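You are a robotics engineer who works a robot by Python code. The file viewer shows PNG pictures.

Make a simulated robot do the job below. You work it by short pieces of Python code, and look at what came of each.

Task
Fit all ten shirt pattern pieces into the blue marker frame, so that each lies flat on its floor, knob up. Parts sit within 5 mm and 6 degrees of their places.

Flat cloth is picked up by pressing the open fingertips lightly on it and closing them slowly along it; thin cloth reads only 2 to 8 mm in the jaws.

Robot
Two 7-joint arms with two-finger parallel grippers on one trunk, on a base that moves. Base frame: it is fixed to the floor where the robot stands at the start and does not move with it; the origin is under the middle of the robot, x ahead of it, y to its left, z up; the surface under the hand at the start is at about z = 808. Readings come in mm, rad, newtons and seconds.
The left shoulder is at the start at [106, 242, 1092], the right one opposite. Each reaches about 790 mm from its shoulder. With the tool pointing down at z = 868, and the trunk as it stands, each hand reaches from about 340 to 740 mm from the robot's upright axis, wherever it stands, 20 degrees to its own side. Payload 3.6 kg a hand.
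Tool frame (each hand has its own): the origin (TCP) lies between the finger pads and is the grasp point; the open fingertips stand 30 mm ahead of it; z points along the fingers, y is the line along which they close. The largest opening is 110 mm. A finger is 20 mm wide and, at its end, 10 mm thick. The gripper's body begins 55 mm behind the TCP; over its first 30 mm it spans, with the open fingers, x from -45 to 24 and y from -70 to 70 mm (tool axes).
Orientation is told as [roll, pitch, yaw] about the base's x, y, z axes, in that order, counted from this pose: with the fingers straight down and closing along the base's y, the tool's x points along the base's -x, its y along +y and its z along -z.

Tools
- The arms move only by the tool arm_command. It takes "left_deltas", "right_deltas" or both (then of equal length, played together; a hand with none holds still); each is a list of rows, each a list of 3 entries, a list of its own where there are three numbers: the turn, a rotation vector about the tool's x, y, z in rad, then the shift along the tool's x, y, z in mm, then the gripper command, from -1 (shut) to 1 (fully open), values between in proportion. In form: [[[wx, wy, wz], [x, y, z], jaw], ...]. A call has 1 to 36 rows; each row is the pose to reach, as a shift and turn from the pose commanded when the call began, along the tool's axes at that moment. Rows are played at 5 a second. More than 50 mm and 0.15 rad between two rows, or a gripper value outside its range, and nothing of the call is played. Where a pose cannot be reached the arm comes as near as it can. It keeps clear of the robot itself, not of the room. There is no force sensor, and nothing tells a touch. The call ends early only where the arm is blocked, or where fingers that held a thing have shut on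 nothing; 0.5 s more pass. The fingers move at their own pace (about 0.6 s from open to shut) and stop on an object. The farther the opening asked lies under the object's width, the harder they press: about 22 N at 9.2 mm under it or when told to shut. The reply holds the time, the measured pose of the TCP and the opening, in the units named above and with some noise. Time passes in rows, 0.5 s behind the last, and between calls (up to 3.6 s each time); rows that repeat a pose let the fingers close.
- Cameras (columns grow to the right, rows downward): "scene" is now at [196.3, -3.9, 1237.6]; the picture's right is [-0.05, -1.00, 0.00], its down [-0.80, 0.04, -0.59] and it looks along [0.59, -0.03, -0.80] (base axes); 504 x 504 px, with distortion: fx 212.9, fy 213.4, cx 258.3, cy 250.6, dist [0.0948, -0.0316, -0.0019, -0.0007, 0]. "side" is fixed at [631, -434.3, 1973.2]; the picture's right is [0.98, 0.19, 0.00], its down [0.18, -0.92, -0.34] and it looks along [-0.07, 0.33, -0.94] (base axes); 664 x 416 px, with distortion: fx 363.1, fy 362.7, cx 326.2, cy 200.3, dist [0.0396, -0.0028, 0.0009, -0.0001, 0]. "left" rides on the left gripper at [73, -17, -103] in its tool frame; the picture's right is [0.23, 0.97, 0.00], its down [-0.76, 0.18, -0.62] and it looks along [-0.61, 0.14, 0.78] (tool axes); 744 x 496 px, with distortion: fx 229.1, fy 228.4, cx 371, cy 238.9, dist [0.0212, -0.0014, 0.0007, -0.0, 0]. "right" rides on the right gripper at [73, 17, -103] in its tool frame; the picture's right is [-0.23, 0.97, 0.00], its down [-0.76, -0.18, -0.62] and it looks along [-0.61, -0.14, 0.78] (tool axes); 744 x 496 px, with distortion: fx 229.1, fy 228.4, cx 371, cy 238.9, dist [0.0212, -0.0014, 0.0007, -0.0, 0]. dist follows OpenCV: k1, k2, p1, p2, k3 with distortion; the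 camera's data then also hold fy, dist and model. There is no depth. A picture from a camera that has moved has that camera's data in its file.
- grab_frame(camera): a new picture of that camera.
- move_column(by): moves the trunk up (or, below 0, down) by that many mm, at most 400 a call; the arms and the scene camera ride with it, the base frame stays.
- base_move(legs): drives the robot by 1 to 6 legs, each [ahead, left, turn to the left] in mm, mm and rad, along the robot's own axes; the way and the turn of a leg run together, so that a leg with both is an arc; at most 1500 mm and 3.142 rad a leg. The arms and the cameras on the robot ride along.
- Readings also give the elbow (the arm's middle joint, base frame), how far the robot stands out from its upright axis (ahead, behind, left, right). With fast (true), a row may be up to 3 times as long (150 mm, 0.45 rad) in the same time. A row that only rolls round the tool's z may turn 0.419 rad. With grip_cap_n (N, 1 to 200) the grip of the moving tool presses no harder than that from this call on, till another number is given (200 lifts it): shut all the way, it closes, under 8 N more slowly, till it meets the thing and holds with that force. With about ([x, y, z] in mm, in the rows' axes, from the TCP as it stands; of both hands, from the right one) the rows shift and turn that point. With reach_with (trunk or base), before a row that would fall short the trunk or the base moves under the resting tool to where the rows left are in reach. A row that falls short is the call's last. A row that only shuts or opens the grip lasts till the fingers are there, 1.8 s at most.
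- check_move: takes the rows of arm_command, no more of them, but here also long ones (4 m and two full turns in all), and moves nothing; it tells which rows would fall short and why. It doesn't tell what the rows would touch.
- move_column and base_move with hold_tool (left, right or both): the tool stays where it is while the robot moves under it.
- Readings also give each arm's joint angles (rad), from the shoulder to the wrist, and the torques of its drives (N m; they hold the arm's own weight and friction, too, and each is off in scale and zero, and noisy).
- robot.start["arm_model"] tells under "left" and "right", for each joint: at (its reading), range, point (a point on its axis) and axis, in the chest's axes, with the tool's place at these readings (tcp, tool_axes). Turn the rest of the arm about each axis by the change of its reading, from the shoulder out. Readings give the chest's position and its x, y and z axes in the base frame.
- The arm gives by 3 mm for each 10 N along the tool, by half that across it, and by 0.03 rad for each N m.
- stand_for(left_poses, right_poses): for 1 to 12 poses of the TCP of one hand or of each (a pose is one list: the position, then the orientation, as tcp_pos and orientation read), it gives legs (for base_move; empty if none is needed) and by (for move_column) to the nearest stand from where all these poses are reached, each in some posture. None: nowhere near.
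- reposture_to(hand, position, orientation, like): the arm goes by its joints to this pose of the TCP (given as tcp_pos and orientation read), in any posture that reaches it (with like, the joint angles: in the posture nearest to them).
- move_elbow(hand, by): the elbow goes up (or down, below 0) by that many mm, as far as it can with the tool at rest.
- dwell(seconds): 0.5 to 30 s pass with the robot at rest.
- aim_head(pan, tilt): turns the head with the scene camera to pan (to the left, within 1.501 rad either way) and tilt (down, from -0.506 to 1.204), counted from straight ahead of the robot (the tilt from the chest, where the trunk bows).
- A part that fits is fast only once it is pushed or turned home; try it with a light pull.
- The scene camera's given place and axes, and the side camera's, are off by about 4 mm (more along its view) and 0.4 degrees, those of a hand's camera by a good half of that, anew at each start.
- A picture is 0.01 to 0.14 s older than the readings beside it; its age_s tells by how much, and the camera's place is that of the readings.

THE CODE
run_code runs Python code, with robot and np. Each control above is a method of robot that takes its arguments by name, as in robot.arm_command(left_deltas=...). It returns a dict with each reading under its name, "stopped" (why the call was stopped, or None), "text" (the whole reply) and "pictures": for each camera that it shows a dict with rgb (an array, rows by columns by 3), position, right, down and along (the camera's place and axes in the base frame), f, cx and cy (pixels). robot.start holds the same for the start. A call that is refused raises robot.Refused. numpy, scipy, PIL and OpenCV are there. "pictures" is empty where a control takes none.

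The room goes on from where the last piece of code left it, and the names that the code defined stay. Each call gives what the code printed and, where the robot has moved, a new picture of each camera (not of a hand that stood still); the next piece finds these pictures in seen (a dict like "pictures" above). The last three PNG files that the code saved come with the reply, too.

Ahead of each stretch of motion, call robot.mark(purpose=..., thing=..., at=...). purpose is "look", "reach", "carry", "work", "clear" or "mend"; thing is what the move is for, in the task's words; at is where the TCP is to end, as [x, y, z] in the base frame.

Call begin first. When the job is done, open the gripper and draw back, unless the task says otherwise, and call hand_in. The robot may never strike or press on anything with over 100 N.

Request:
begin()

```text
The code runs in /workdir/runs/start0.
time: 0.0
left_tcp_pos: [475.1, 277.6, 1101.4]
left_orientation: [-0.001, 0.0, -0.001]
left_finger_gap: 110.2
left_joint angles: [2.41, 0.932, -1.703, 1.791, 2.847, -2.311, 1.74]
left_joint torques: [11.35, -3.37, 6.04, -2.39, 0.03, 0.05, -0.07]
left_elbow: [280.7, 477.2, 1207.8]
right_tcp_pos: [408.4, -51.2, 1085.3]
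right_orientation: [-0.001, 0.001, -0.001]
right_finger_gap: 110.2
right_joint angles: [2.379, 0.4, -1.593, 1.881, -1.649, 1.953, -2.295]
right_joint torques: [8.39, 0.51, 6.71, -4.4, 0.01, -0.04, 0.13]
right_elbow: [358.5, -336.4, 1255.5]
trunk travel left (down, up): [-210.0, 553.0]
robot x, y, heading: [1.3, 1.1, -0.003]
stands out: [530.0, 302.0, 544.0, 391.0]
chest position: [86.7, -0.3, 1097.1]
chest axes: [[0.9707, 0.0, -0.2404], [0.0, 1.0, -0.0001], [0.2404, 0.0001, 0.9707]]
head pan, tilt: [-0.054, 0.934]
at 0 s; pictures: scene, right, left, side
```

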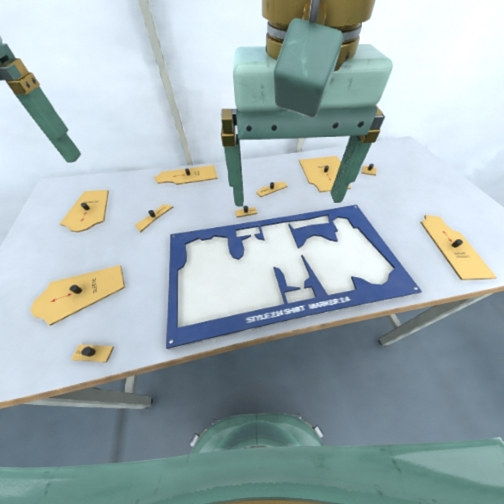

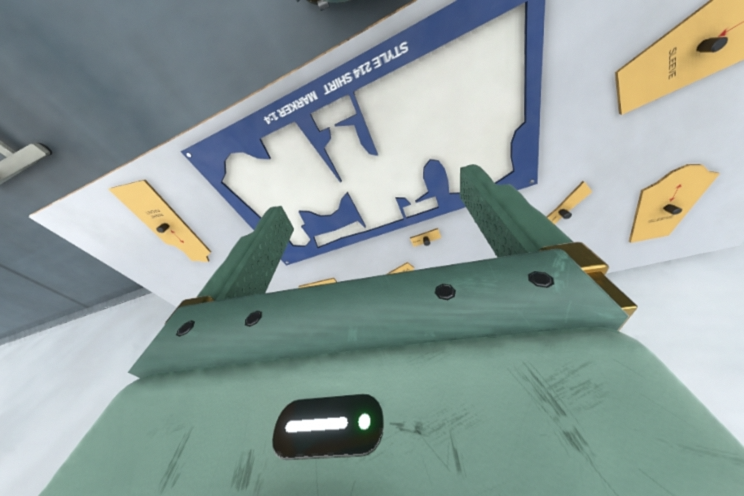

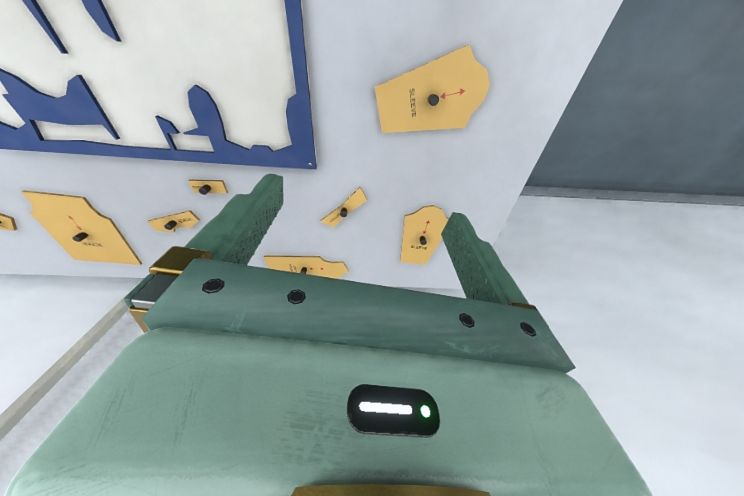

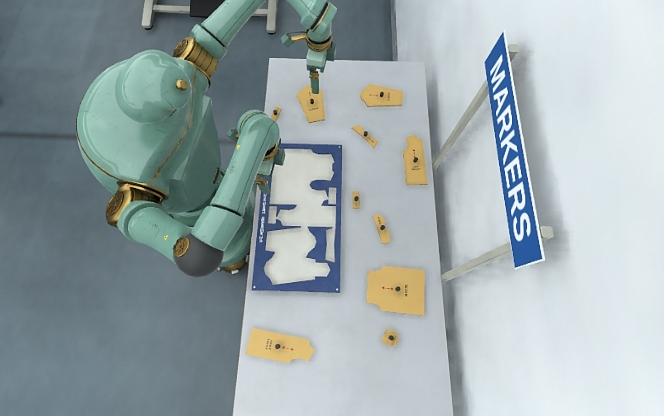

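```python
import cv2, os, json
from PIL import Image
print(robot.start.keys())
for k,v in robot.start.items():
    if k not in('pictures',): print(k, v)
for c,p in robot.start['pictures'].items():
    print(c, {k:(v if k!='rgb' else v.shape) for k,v in p.items()})
print(os.getcwd(), os.listdir('.'))
```

```text
dict_keys(['stopped', 'text', 'time', 'left_tcp_pos', 'left_orientation', 'left_finger_gap', 'left_joint angles', 'left_joint torques', 'left_elbow', 'right_tcp_pos', 'right_orientation', 'right_finger_gap', 'right_joint angles', 'right_joint torques', 'right_elbow', 'trunk travel left (down, up)', 'robot x, y, heading', 'stands out', 'chest position', 'chest axes', 'head pan, tilt', 'pictures', 'arm_model'])
stopped None
text time: 0.0
left_tcp_pos: [475.1, 277.6, 1101.4]
left_orientation: [-0.001, 0.0, -0.001]
left_finger_gap: 110.2
left_joint angles: [2.41, 0.932, -1.703, 1.791, 2.847, -2.311, 1.74]
left_joint torques: [11.35, -3.37, 6.04, -2.39, 0.03, 0.05, -0.07]
left_elbow: [280.7, 477.2, 1207.8]
right_tcp_pos: [408.4, -51.2, 1085.3]
right_orientation: [-0.001, 0.001, -0.001]
right_finger_gap: 110.2
right_joint angles: [2.379, 0.4, -1.593, 1.881, -1.649, 1.953, -2.295]
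right_joint torques: [8.39, 0.51, 6.71, -4.4, 0.01, -0.04, 0.13]
right_elbow: [358.5, -336.4, 1255.5]
trunk travel left (down, up): [-210.0, 553.0]
robot x, y, heading: [1.3, 1.1, -0.003]
stands out: [530.0, 302.0, 544.0, 391.0]
chest position: [86.7, -0.3, 1097.1]
chest axes: [[0.9707, 0.0, -0.2404], [0.0, 1.0, -0.0001], [0.2404, 0.0001, 0.9707]]
head pan, tilt: [-0.054, 0.934]
time 0.0
left_tcp_pos [475.1, 277.6, 1101.4]
left_orientation [-0.001, 0.0, -0.001]
left_finger_gap 110.2
left_joint angles [2.41, 0.932, -1.703, 1.791, 2.847, -2.311, 1.74]
left_joint torques [11.35, -3.37, 6.04, -2.39, 0.03, 0.05, -0.07]
left_elbow [280.7, 477.2, 1207.8]
right_tcp_pos [408.4, -51.2, 1085.3]
right_orientation [-0.001, 0.001, -0.001]
right_finger_gap 110.2
right_joint angles [2.379, 0.4, -1.593, 1.881, -1.649, 1.953, -2.295]
right_joint torques [8.39, 0.51, 6.71, -4.4, 0.01, -0.04, 0.13]
right_elbow [358.5, -336.4, 1255.5]
trunk travel left (down, up) [-210.0, 553.0]
robot x, y, heading [1.3, 1.1, -0.003]
stands out [530.0, 302.0, 544.0, 391.0]
chest position [86.7, -0.3, 1097.1]
chest axes [[0.9707, 0.0, -0.2404], [0.0, 1.0, -0.0001], [0.2404, 0.0001, 0.9707]]
head pan, tilt [-0.054, 0.934]
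arm_model {'left': {'at': [2.4103, 0.93201, -1.70414, 1.79036, 2.84663, -2.31151, 1.74009], 'range': [[-1.15192, 2.96706], [-0.40143, 2.56563], [-2.56563, 2.56563], [0.03491, 2.51327], [-2.86234, 2.86234], [-2.86234, 2.86234], [-3.00197, 3.00197]], 'point': [[19.3, 173.6, 0.2], [19.3, 241.6, 0.2], [56.5, 316.7, 41.7], [161.8, 474.8, 153.4], [225.8, 424.6, 205.7], [329.3, 277.4, 283.0], [342.5, 277.4, 229.6]], 'axis': [[0.0, -1.0, -0.0001], [-0.7447, -0.0001, 0.6674], [-0.398, -0.8027, -0.4441], [0.6668, 0.0794, -0.741], [-0.5283, 0.7516, -0.3949], [-0.949, 0.1454, 0.2797], [-0.241, 0.0002, 0.9705]], 'slides': [False, False, False, False, False, False, False], 'tcp': [375.1, 277.4, 98.6], 'tool_axes': [[-0.9705, -0.0007, -0.241], [-0.0006, 1.0, -0.0004], [0.241, -0.0002, -0.9705]]}, 'right': {'at': [2.37958, 0.39951, -1.59383, 1.88059, -1.65003, 1.95302, -2.29546], 'range': [[-1.15192, 2.96706], [-0.40143, 2.56563], [-2.56563, 2.56563], [0.03491, 2.51327], [-2.86234, 2.86234], [-2.86234, 2.86234], [-3.00197, 3.00197]], 'point': [[19.3, -173.8, 0.1], [19.3, -241.8, 0.1], [78.8, -278.2, 62.5], [225.9, -336.3, 215.9], [253.2, -247.2, 241.4], [268.4, -52.2, 251.1], [281.6, -52.1, 197.7]], 'axis': [[0.0, -1.0, -0.0001], [0.7239, 0.0001, -0.6899], [0.6356, -0.389, 0.6668], [-0.7175, 0.0212, 0.6962], [0.0775, 0.9958, 0.0496], [-0.5096, 0.5739, -0.6411], [0.2399, 0.0001, -0.9708]], 'slides': [False, False, False, False, False, False, False], 'tcp': [314.0, -52.1, 66.6], 'tool_axes': [[-0.9708, -0.0002, -0.2399], [-0.0002, 1.0, 0.0], [0.2399, 0.0001, -0.9708]]}}
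scene {'position': array([ 196.3,   -3.9, 1237.6]), 'right': array([-5.370e-02, -9.986e-01,  1.000e-04]), 'down': array([-0.8031,  0.0431, -0.5943]), 'along': array([ 0.5935, -0.032 , -0.8042]), 'f': 212.9, 'cx': 258.3, 'cy': 250.6, 'fy': 213.4, 'dist': array([ 0.0948, -0.0316, -0.0019, -0.0007,  0.    ]), 'model': 'radial', 'age_s': 0.122, 'rgb': (504, 504, 3)}
right {'position': array([ 335.8,  -34.7, 1188.3]), 'right': array([ 2.272e-01,  9.738e-01, -1.000e-04]), 'down': array([ 0.7623, -0.1777,  0.6224]), 'along': array([ 0.6061, -0.1415, -0.7827]), 'f': 229.1, 'cx': 371.0, 'cy': 238.9, 'fy': 228.4, 'dist': array([ 0.0212, -0.0014,  0.0007, -0.    ,  0.    ]), 'model': 'radial', 'age_s': 0.099, 'rgb': (496, 744, 3)}
left {'position': array([ 402.4,  261.1, 1202.8]), 'right': array([-2.277e-01,  9.738e-01, -7.000e-04]), 'down': array([0.7615, 0.1785, 0.6231]), 'along': array([ 0.6068,  0.1413, -0.7822]), 'f': 229.1, 'cx': 371.0, 'cy': 238.9, 'fy': 228.4, 'dist': array([ 0.0212, -0.0014,  0.0007, -0.    ,  0.    ]), 'model': 'radial', 'age_s': 0.111, 'rgb': (496, 744, 3)}
side {'position': array([ 631. , -434.3, 1973.2]), 'right': array([0.9809, 0.1943, 0.    ]), 'down': array([ 0.1826, -0.922 , -0.3414]), 'along': array([-0.0663,  0.3349, -0.9399]), 'f': 363.1, 'cx': 326.2, 'cy': 200.3, 'fy': 362.7, 'dist': array([ 0.0396, -0.0028,  0.0009, -0.0001,  0.    ]), 'model': 'radial', 'age_s': 0.111, 'rgb': (416, 664, 3)}
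/workdir/runs/start0 ['now.json', '.link', '.new', '.mark', '.shown', 'printed.txt', 'pics']
at 0 s; pictures: none, as the robot has not moved
```

```python
def camR(p):
    R=np.array([p['right'],p['down'],p['along']],float)
    u,s,vt=np.linalg.svd(R); return u@vt
def proj(p,P):
    P=np.asarray(P,float); sh=P.shape[:-1]
    Q=(P.reshape(-1,3)-np.asarray(p['position']))@camR(p).T
    z=np.where(Q[:,2]>1,Q[:,2],np.nan)
    x=Q[:,0]/z;y=Q[:,1]/z
    k1,k2,p1,p2,k3=p['dist']
    r2=x*x+y*y
    d=1+k1*r2+k2*r2*r2+k3*r2**3
    xd=x*d+2*p1*x*y+p2*(r2+2*x*x); yd=y*d+p1*(r2+2*y*y)+2*p2*x*y
    lim=2.6 if abs(k2)>0.02 else 5.5
    xd=np.where(r2<lim,xd,np.nan)
    return np.stack([xd*p['f']+p['cx'],yd*p['fy']+p['cy']],-1).reshape(sh+(2,))
def ray(p,uv):
    uv=np.asarray(uv,float).reshape(-1,2)
    xd=(uv[:,0]-p['cx'])/p['f']; yd=(uv[:,1]-p['cy'])/p['fy']
    k1,k2,p1,p2,k3=p['dist']
    x=xd.copy();y=yd.copy()
    for i in range(30):
        r2=x*x+y*y; d=1+k1*r2+k2*r2*r2+k3*r2**3
        x=(xd-2*p1*x*y-p2*(r2+2*x*x))/d; y=(yd-p1*(r2+2*y*y)-2*p2*x*y)/d
    D=np.stack([x,y,np.ones_like(x)],-1)@camR(p)
    return D/np.linalg.norm(D,axis=1,keepdims=True)
def back(p,uv,z):
    D=ray(p,uv); c=np.asarray(p['position'],float)
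    return c+D*((z-c[2])/D[:,2])[:,None]
def top(p,z,x0,x1,y0,y1,s=1.0,img=None):
    # picture up = +x, picture left=+y ; s px/mm
    xs=x1-(np.arange(int((x1-x0)*s))+0.5)/s; ys=y1-(np.arange(int((y1-y0)*s))+0.5)/s
    X,Y=np.meshgrid(xs,ys,indexing='ij')
    uv=proj(p,np.stack([X,Y,np.full_like(X,z)],-1)); uv=np.nan_to_num(uv,nan=-100).astype(np.float32)
    return cv2.remap(p['rgb'] if img is None else img,uv[...,0],uv[...,1],cv2.INTER_CUBIC)
def grid(im,x0,x1,y0,y1,s,step=50):
    im=np.ascontiguousarray(np.clip(im,0,255).astype(np.uint8))
    for x in range(int(np.ceil(x0/step)*step),int(x1)+1,step):
        r=int((x1-x)*s); cv2.line(im,(0,r),(12,r),(255,0,0),1); cv2.putText(im,str(x),(14,r+4),0,0.4,(255,0,0),1)
    for y in range(int(np.ceil(y0/step)*step),int(y1)+1,step):
        c=int((y1-y)*s); cv2.line(im,(c,0),(c,12),(255,0,0),1); cv2.putText(im,str(y),(c-12,24),0,0.4,(255,0,0),1)
    return im
def save(n,im): Image.fromarray(np.clip(im,0,255).astype(np.uint8)).save(n)
S0=robot.start['pictures']
def avg(cam,n=8):
    ps=[robot.grab_frame(camera=cam)['pictures'][cam] for i in range(n)]
    p=dict(ps[-1]); p['rgb']=np.mean([q['rgb'].astype(np.float32) for q in ps],0)
    for k in('position','right','down','along'): p[k]=np.mean([q[k] for q in ps],0)
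    return p
A0={c:avg(c,6) for c in ('scene','side','left','right')}
B=(250,1000,-650,600)
for c in ('scene','side'):
    save(f'top_{c}.png',grid(top(A0[c],812,*B,1.2),*B,1.2))
save('side_big.png',cv2.resize(A0['side']['rgb'][50:380,220:460],None,fx=4,fy=4,interpolation=cv2.INTER_CUBIC))
```

```text
at 0 s; pictures: top_scene.png, top_side.png, side_big.png
```

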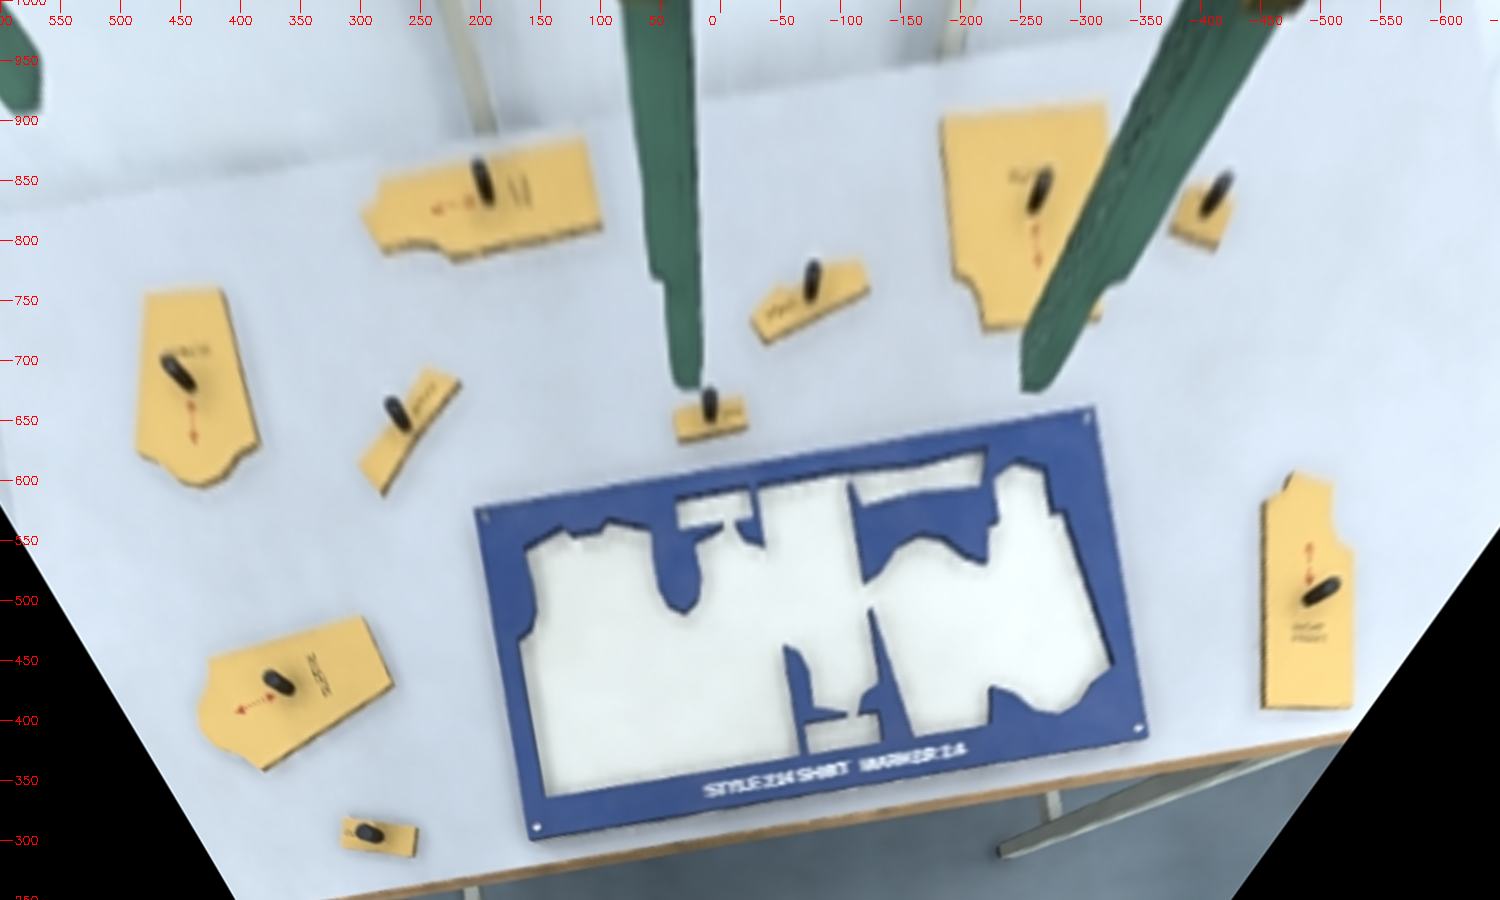

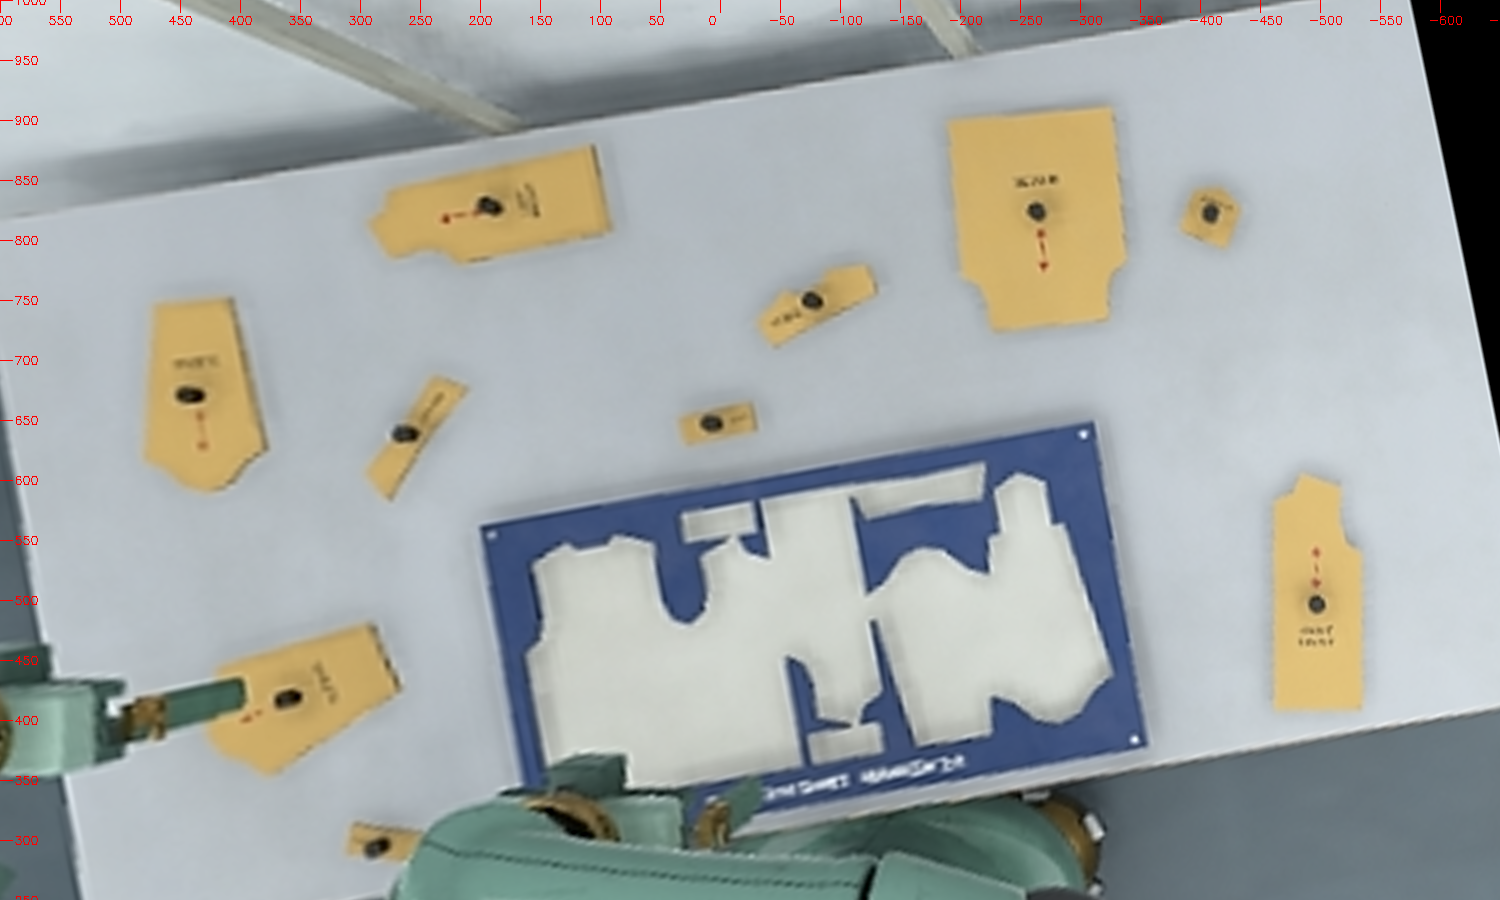

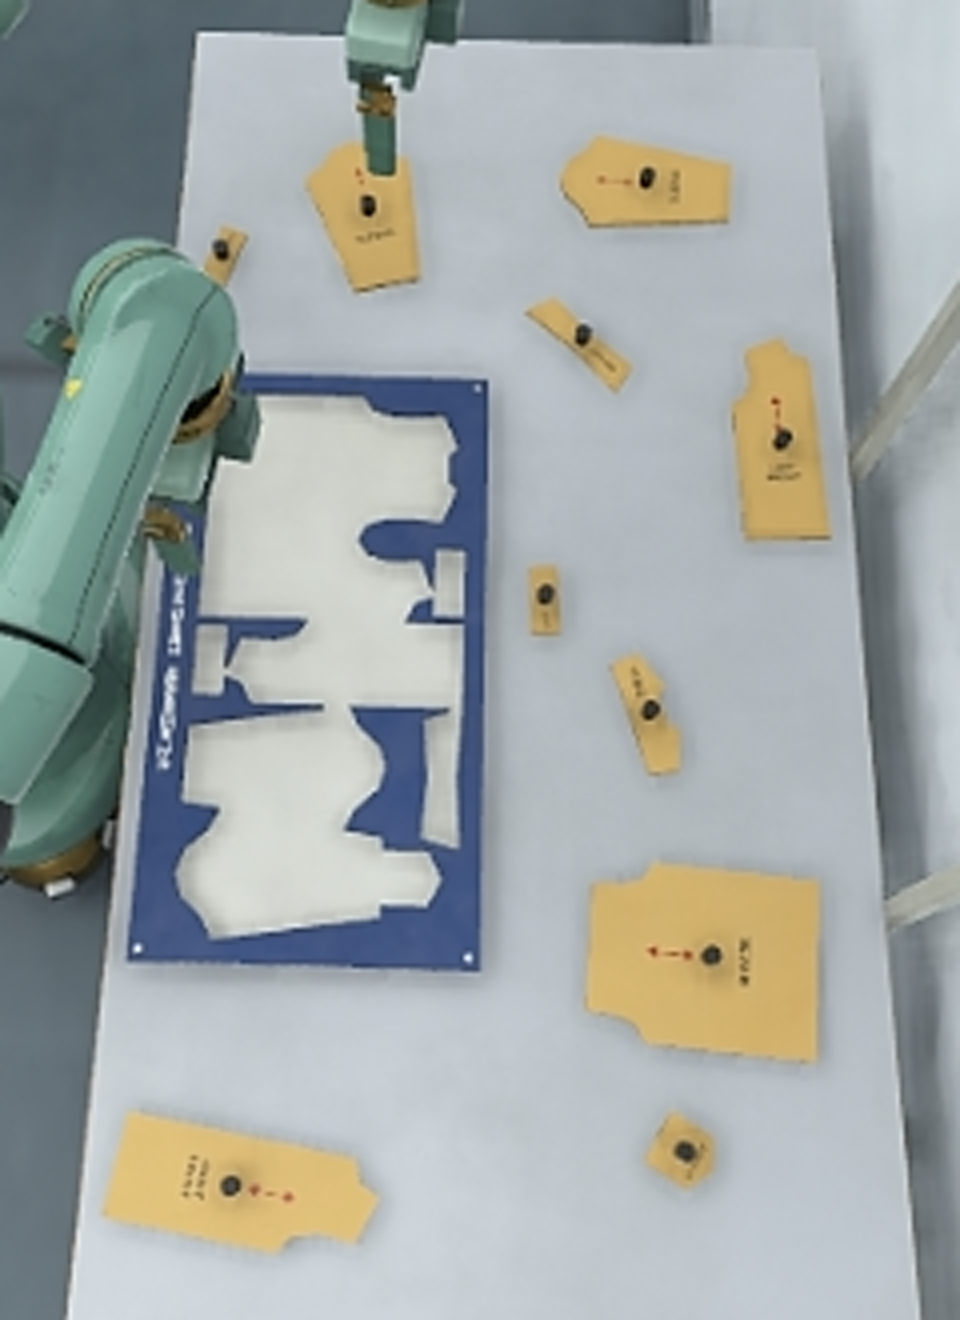

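```python
for c in ('left','right'):
    save(f'top_{c}.png',grid(top(A0[c],812,*B,1.2),*B,1.2))
B2=(280,680,-380,230)
save('fr_right.png',grid(top(A0['right'],812,*B2,2.4),*B2,2.4))
```

```text
at 0 s; pictures: top_left.png, top_right.png, fr_right.png
```

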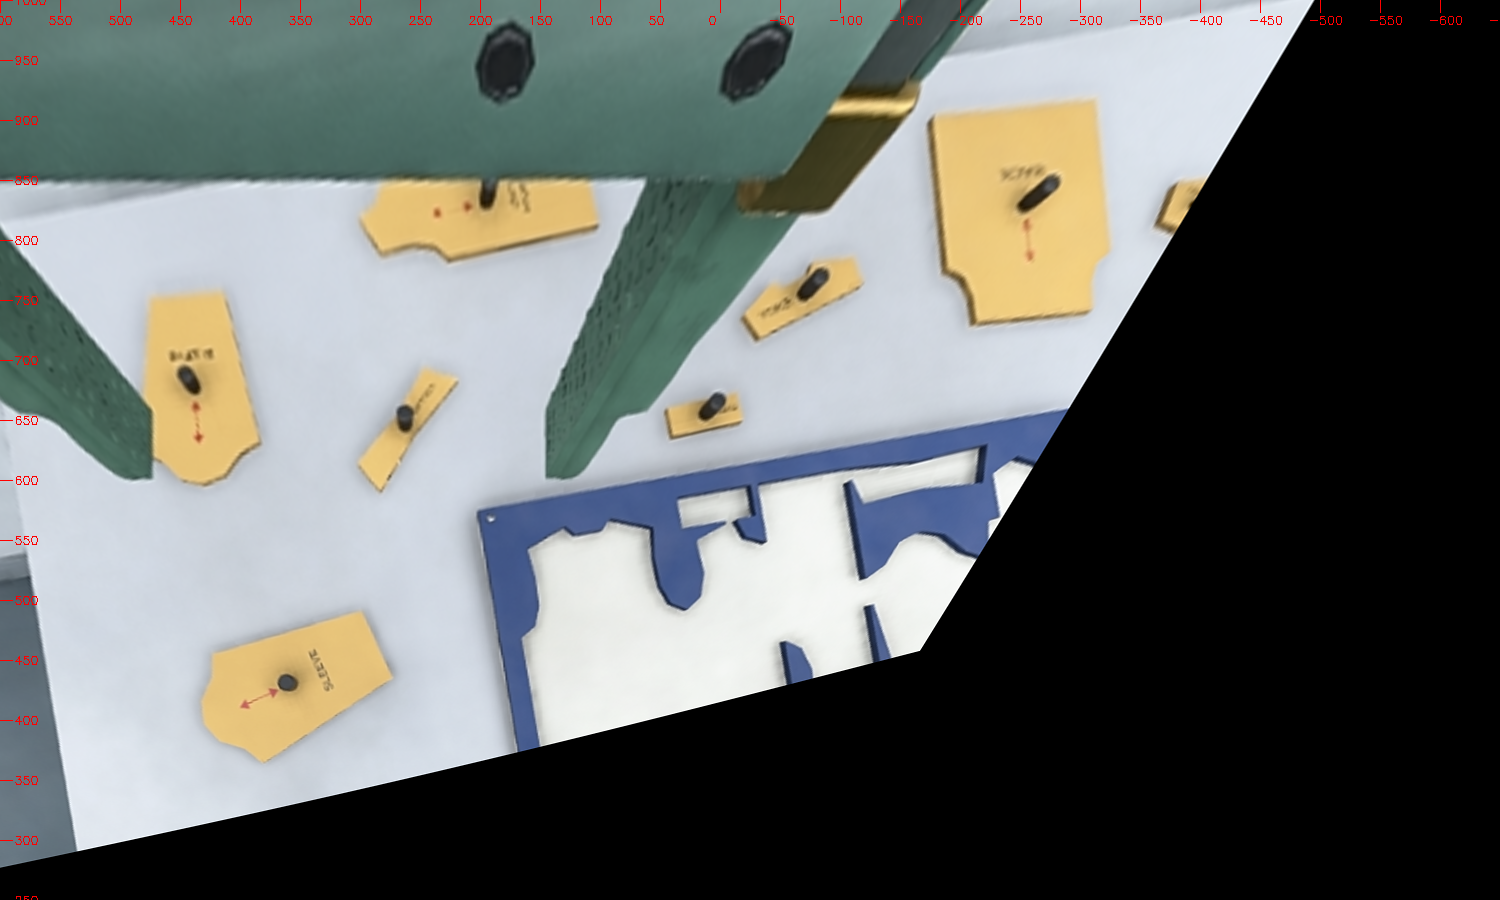

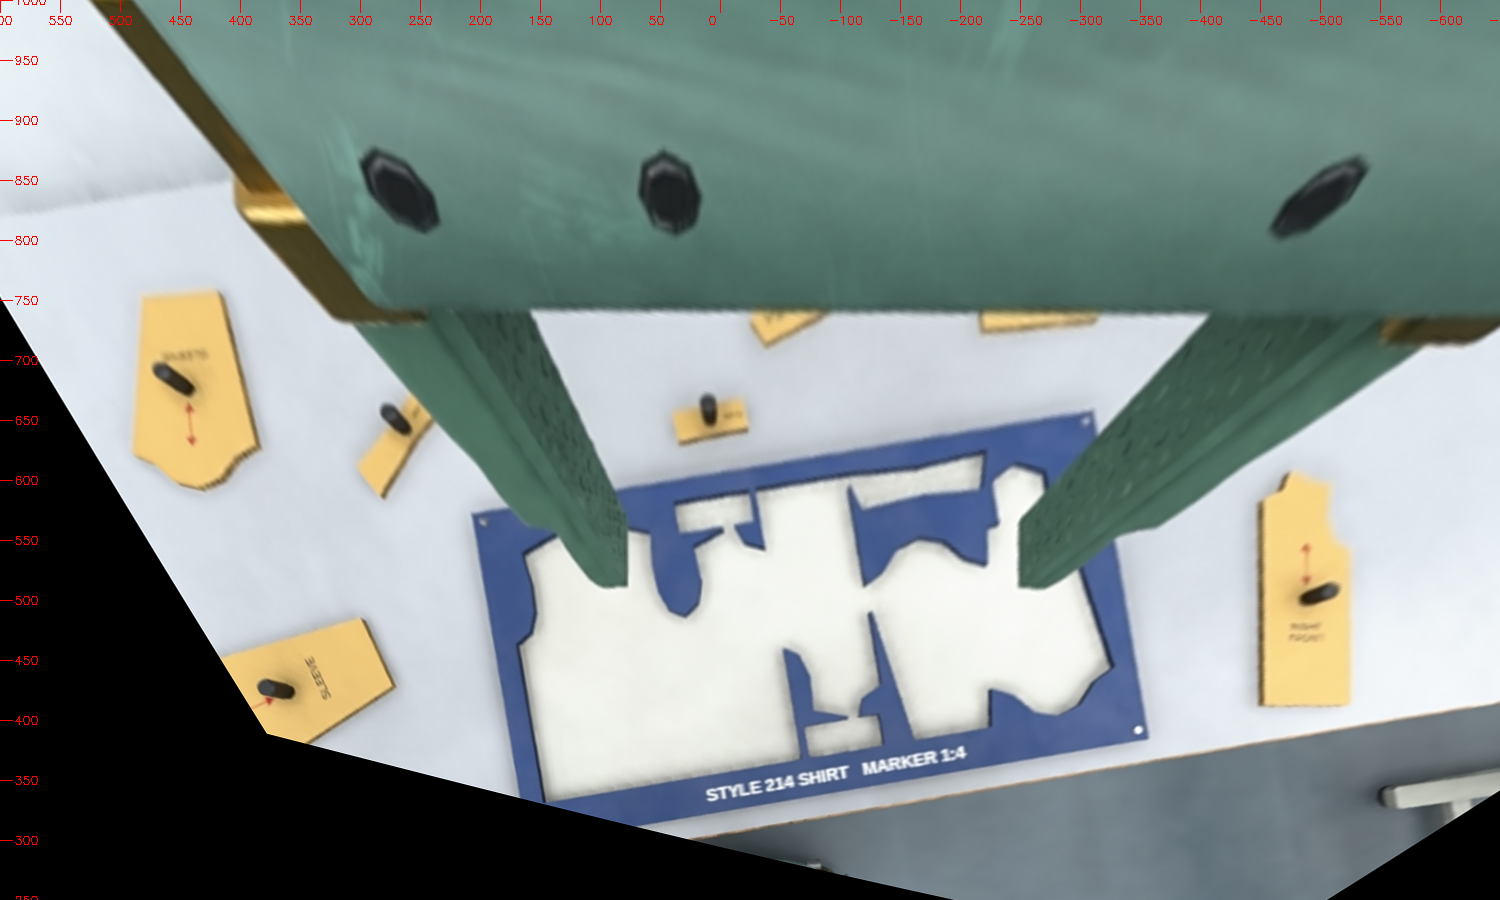

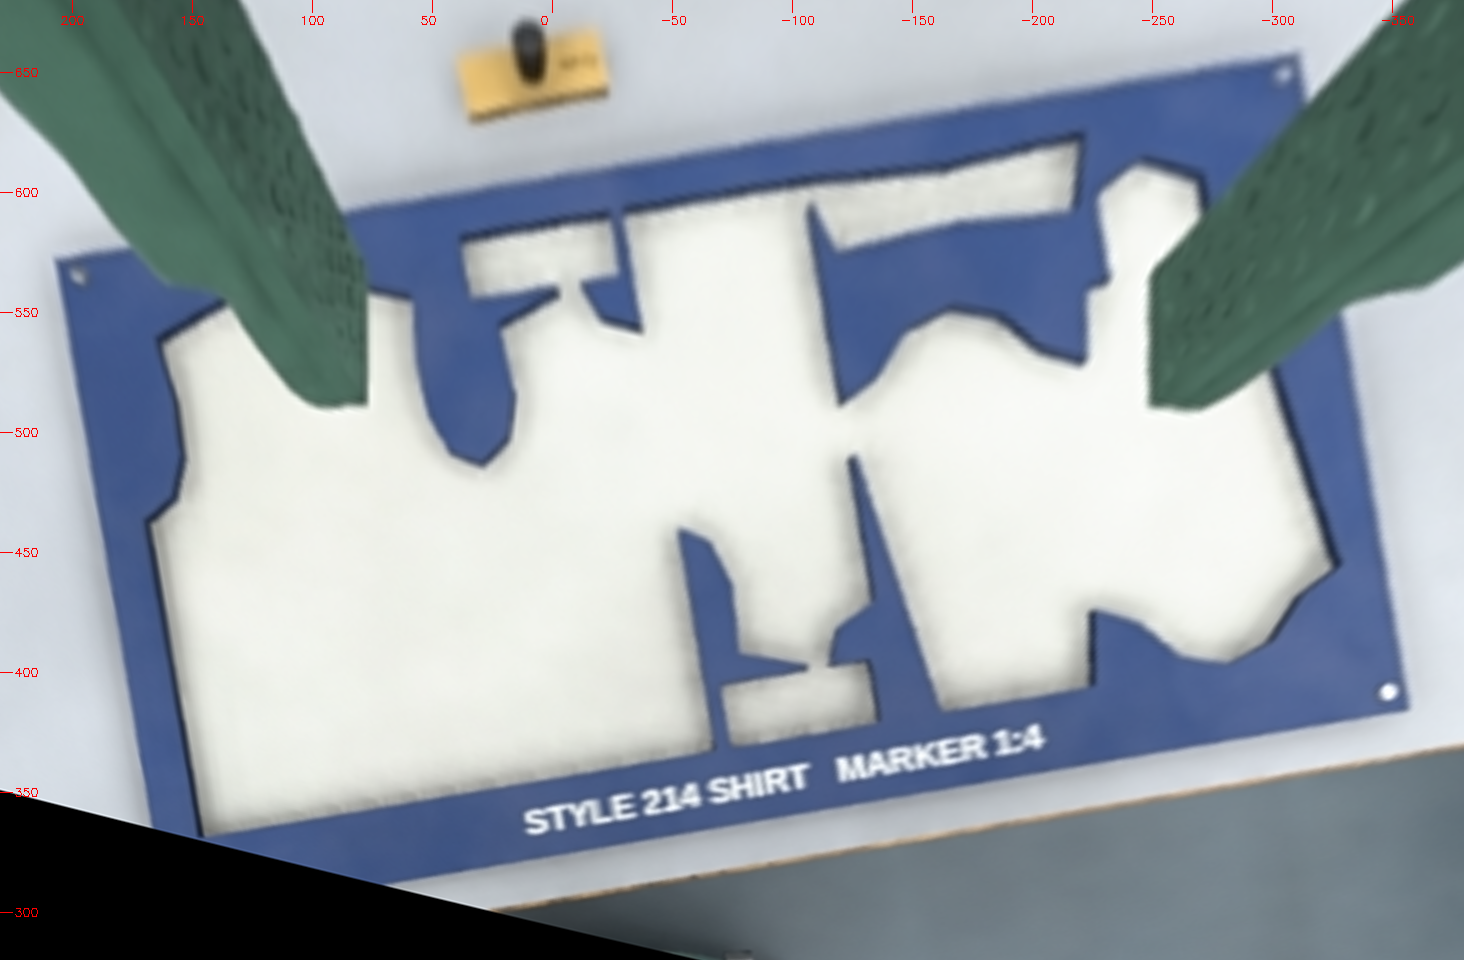

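```python
def zoom(p,u0,u1,v0,v1,s=6,interp=cv2.INTER_CUBIC):
    return cv2.resize(np.asarray(p['rgb'])[v0:v1,u0:u1],None,fx=s,fy=s,interpolation=interp)
save('z1.png',zoom(A0['left'],300,520,30,280,5))
save('z2.png',zoom(A0['scene'],20,260,150,380,5))
save('z3.png',grid(top(A0['scene'],812,*B2,2.4),*B2,2.4))
```

```text
at 0 s; pictures: z1.png, z2.png, z3.png
```

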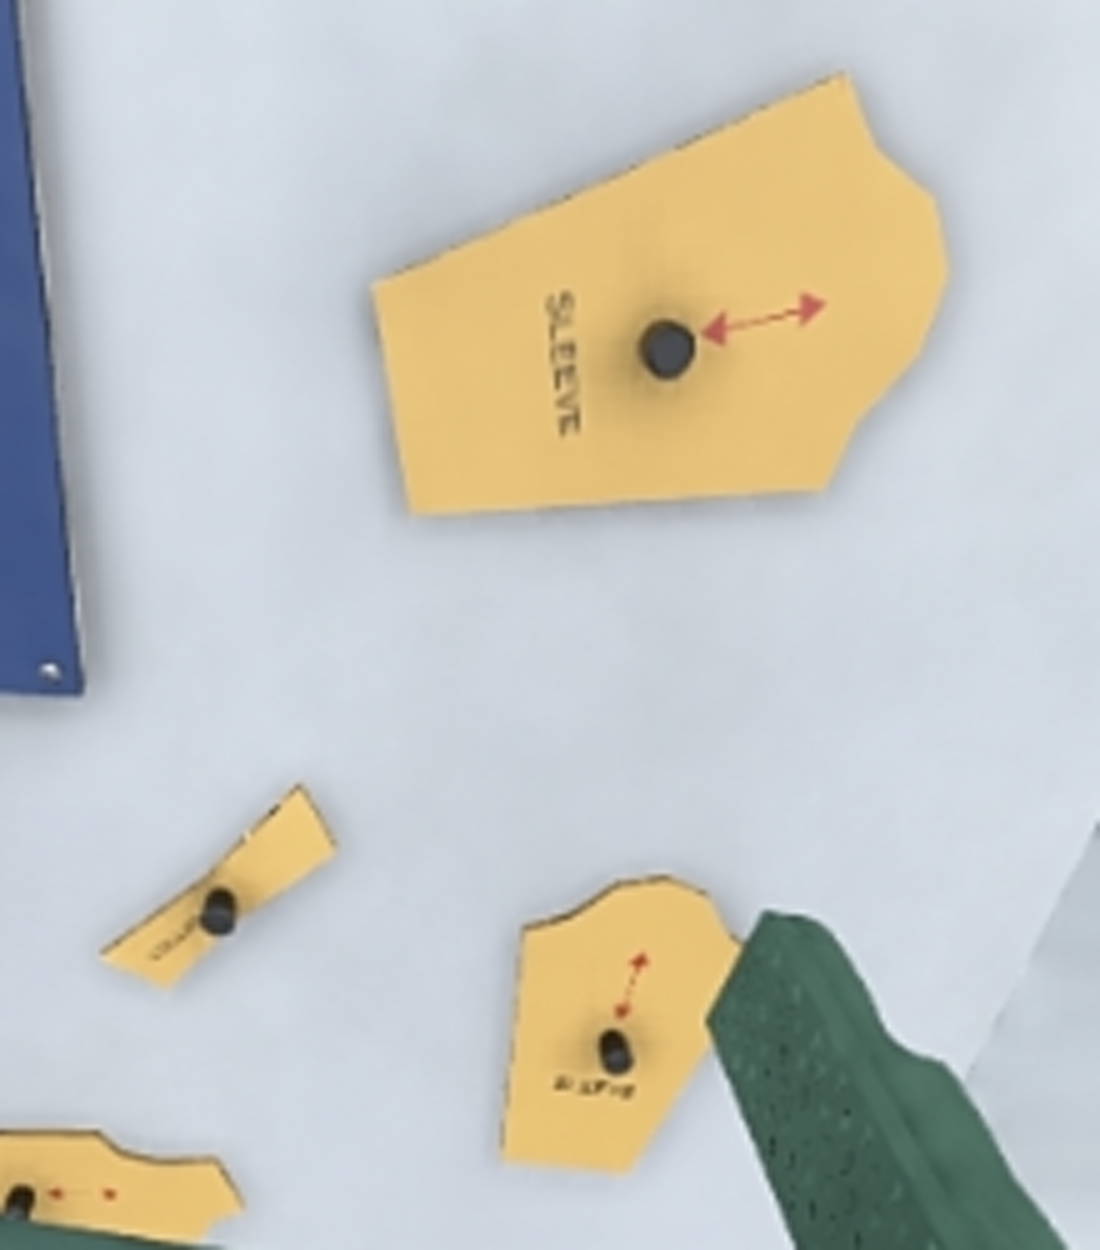

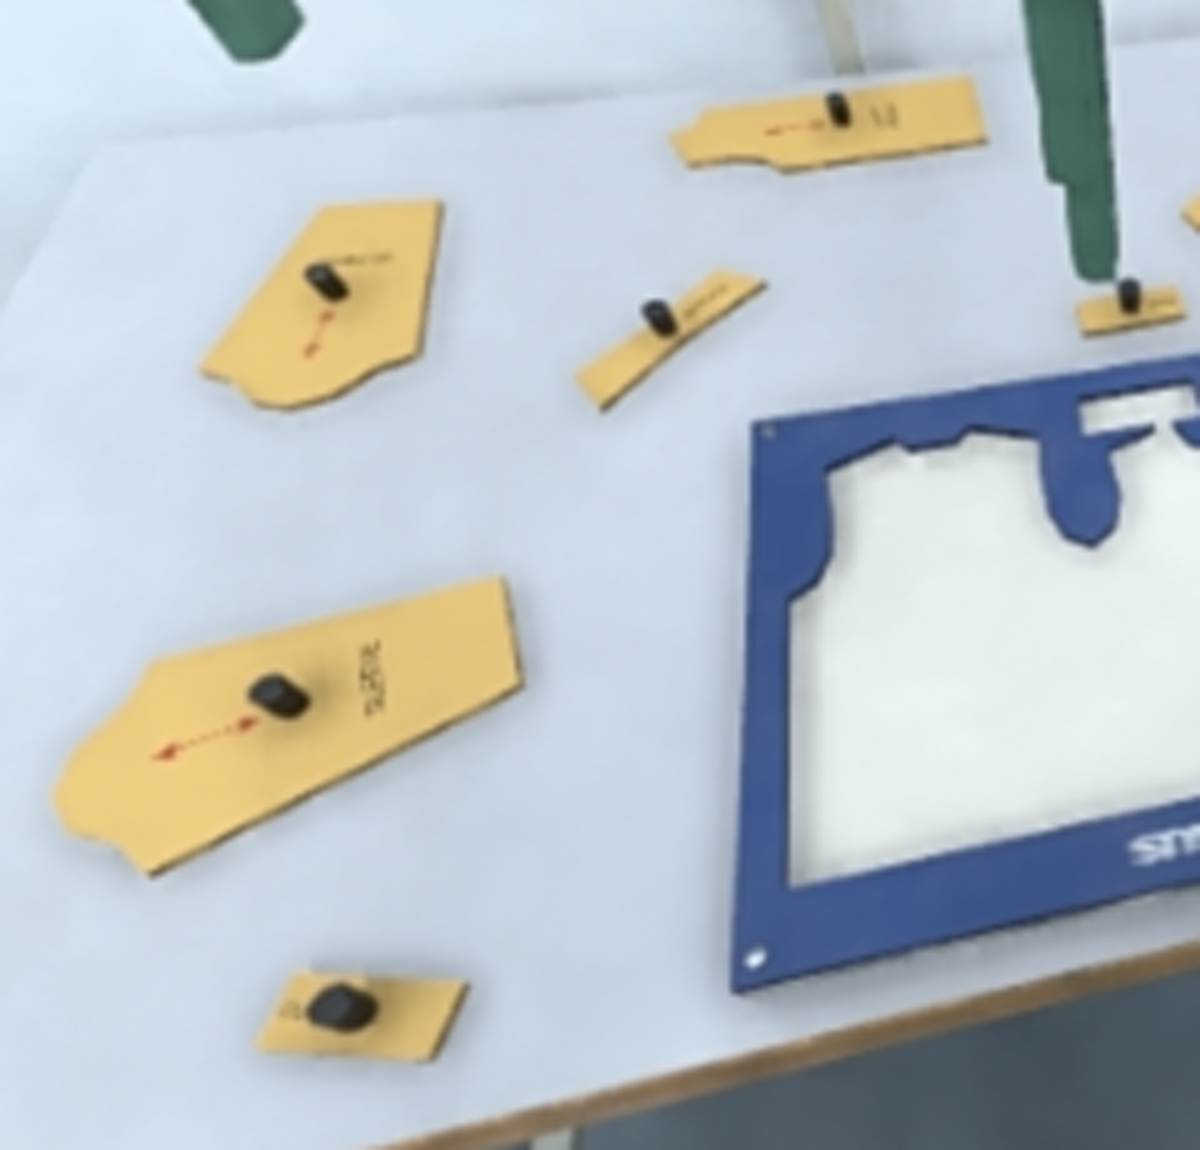

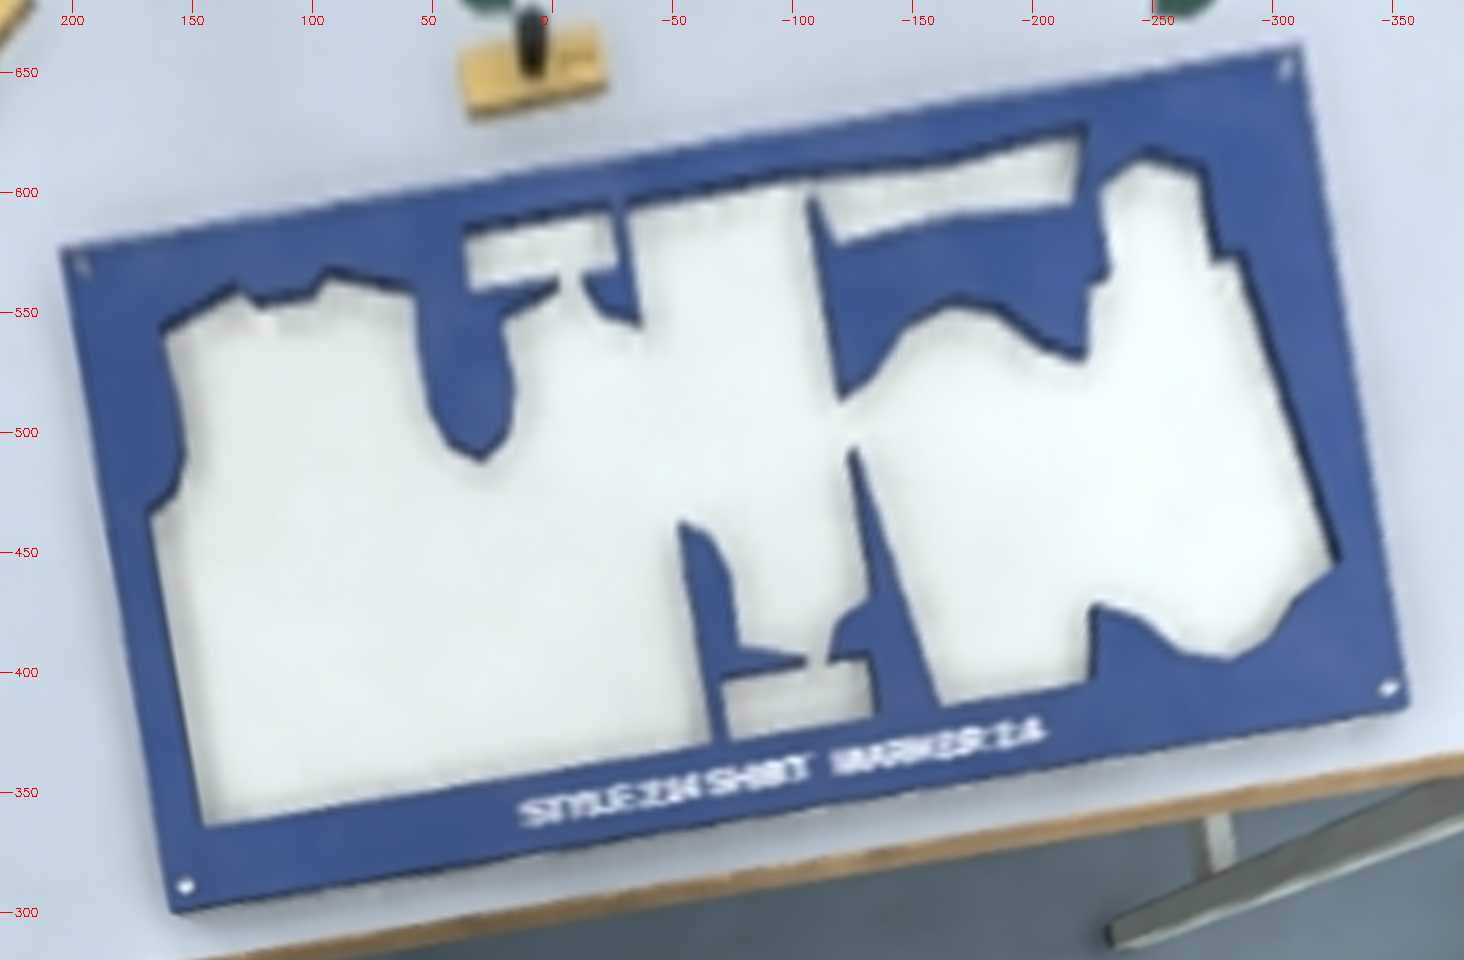

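```python
def l2w(pose,ab):
    ab=np.asarray(ab,float); x,y,t=pose[:3]
    return np.stack([x+ab[...,0]*np.sin(t)+ab[...,1]*np.cos(t), y-ab[...,0]*np.cos(t)+ab[...,1]*np.sin(t)],-1)
def w2l(pose,xy):
    xy=np.asarray(xy,float); x,y,t=pose[:3]; dx=xy[...,0]-x; dy=xy[...,1]-y
    return np.stack([dx*np.sin(t)-dy*np.cos(t), dx*np.cos(t)+dy*np.sin(t)],-1)
def wz(xy,z): xy=np.asarray(xy,float); return np.concatenate([xy,np.full(xy.shape[:-1]+(1,),z,float)],-1)
def ltop(p,pose,z,a0,a1,b0,b1,s,step=20,ticks=True):
    a=a0+(np.arange(int((a1-a0)*s))+.5)/s; b=b1-(np.arange(int((b1-b0)*s))+.5)/s
    Bb,Aa=np.meshgrid(b,a,indexing='ij')
    uv=np.nan_to_num(proj(p,wz(l2w(pose,np.stack([Aa,Bb],-1)),z)),nan=-100).astype(np.float32)
    im=np.ascontiguousarray(np.clip(cv2.remap(p['rgb'],uv[...,0],uv[...,1],cv2.INTER_CUBIC),0,255).astype(np.uint8))
    if ticks:
        for v in range(int(np.ceil(b0/step)*step),int(b1)+1,step):
            r=int((b1-v)*s); cv2.line(im,(0,r),(8,r),(255,0,0),1); cv2.putText(im,str(v),(9,r+4),0,0.35,(255,0,0),1)
        for v in range(int(np.ceil(a0/step)*step),int(a1)+1,step):
            c=int((v-a0)*s); cv2.line(im,(c,0),(c,8),(255,0,0),1); cv2.putText(im,str(v),(c-10,19),0,0.35,(255,0,0),1)
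    return im
D=np.radians
init={'back':(824,-265,D(184.5)),'yoke':(749,-80,D(26)),'lf':(829,187,D(101.5)),'rf':(497,-497,D(0)),'slA':(419,353,D(113)),'slB':(671,435,D(184)),'collar':(639,256,D(54)),'cuff1':(647,2,D(10)),'cuff2':(296,280,D(-8)),'pocket':(820,-410,D(-20))}
r1=np.hstack([ltop(A0['side'],init[k],812,-w,w,-110,120,3) for k,w in (('back',85),('lf',55),('rf',55),('slB',65))])
r2=np.hstack([ltop(A0['side'],init[k],812,-w,w,-35,35,3) for k,w in (('yoke',70),('collar',70),('cuff1',40),('cuff2',40),('pocket',40))])
save('z1.png',np.vstack([r1,r2]))
FP=np.array([481.,-77.,D(9.4)])
save('z2.png',ltop(A0['scene'],FP,812,-275,275,-150,150,3))
```

```text
at 0 s; pictures: z1.png, z2.png
```

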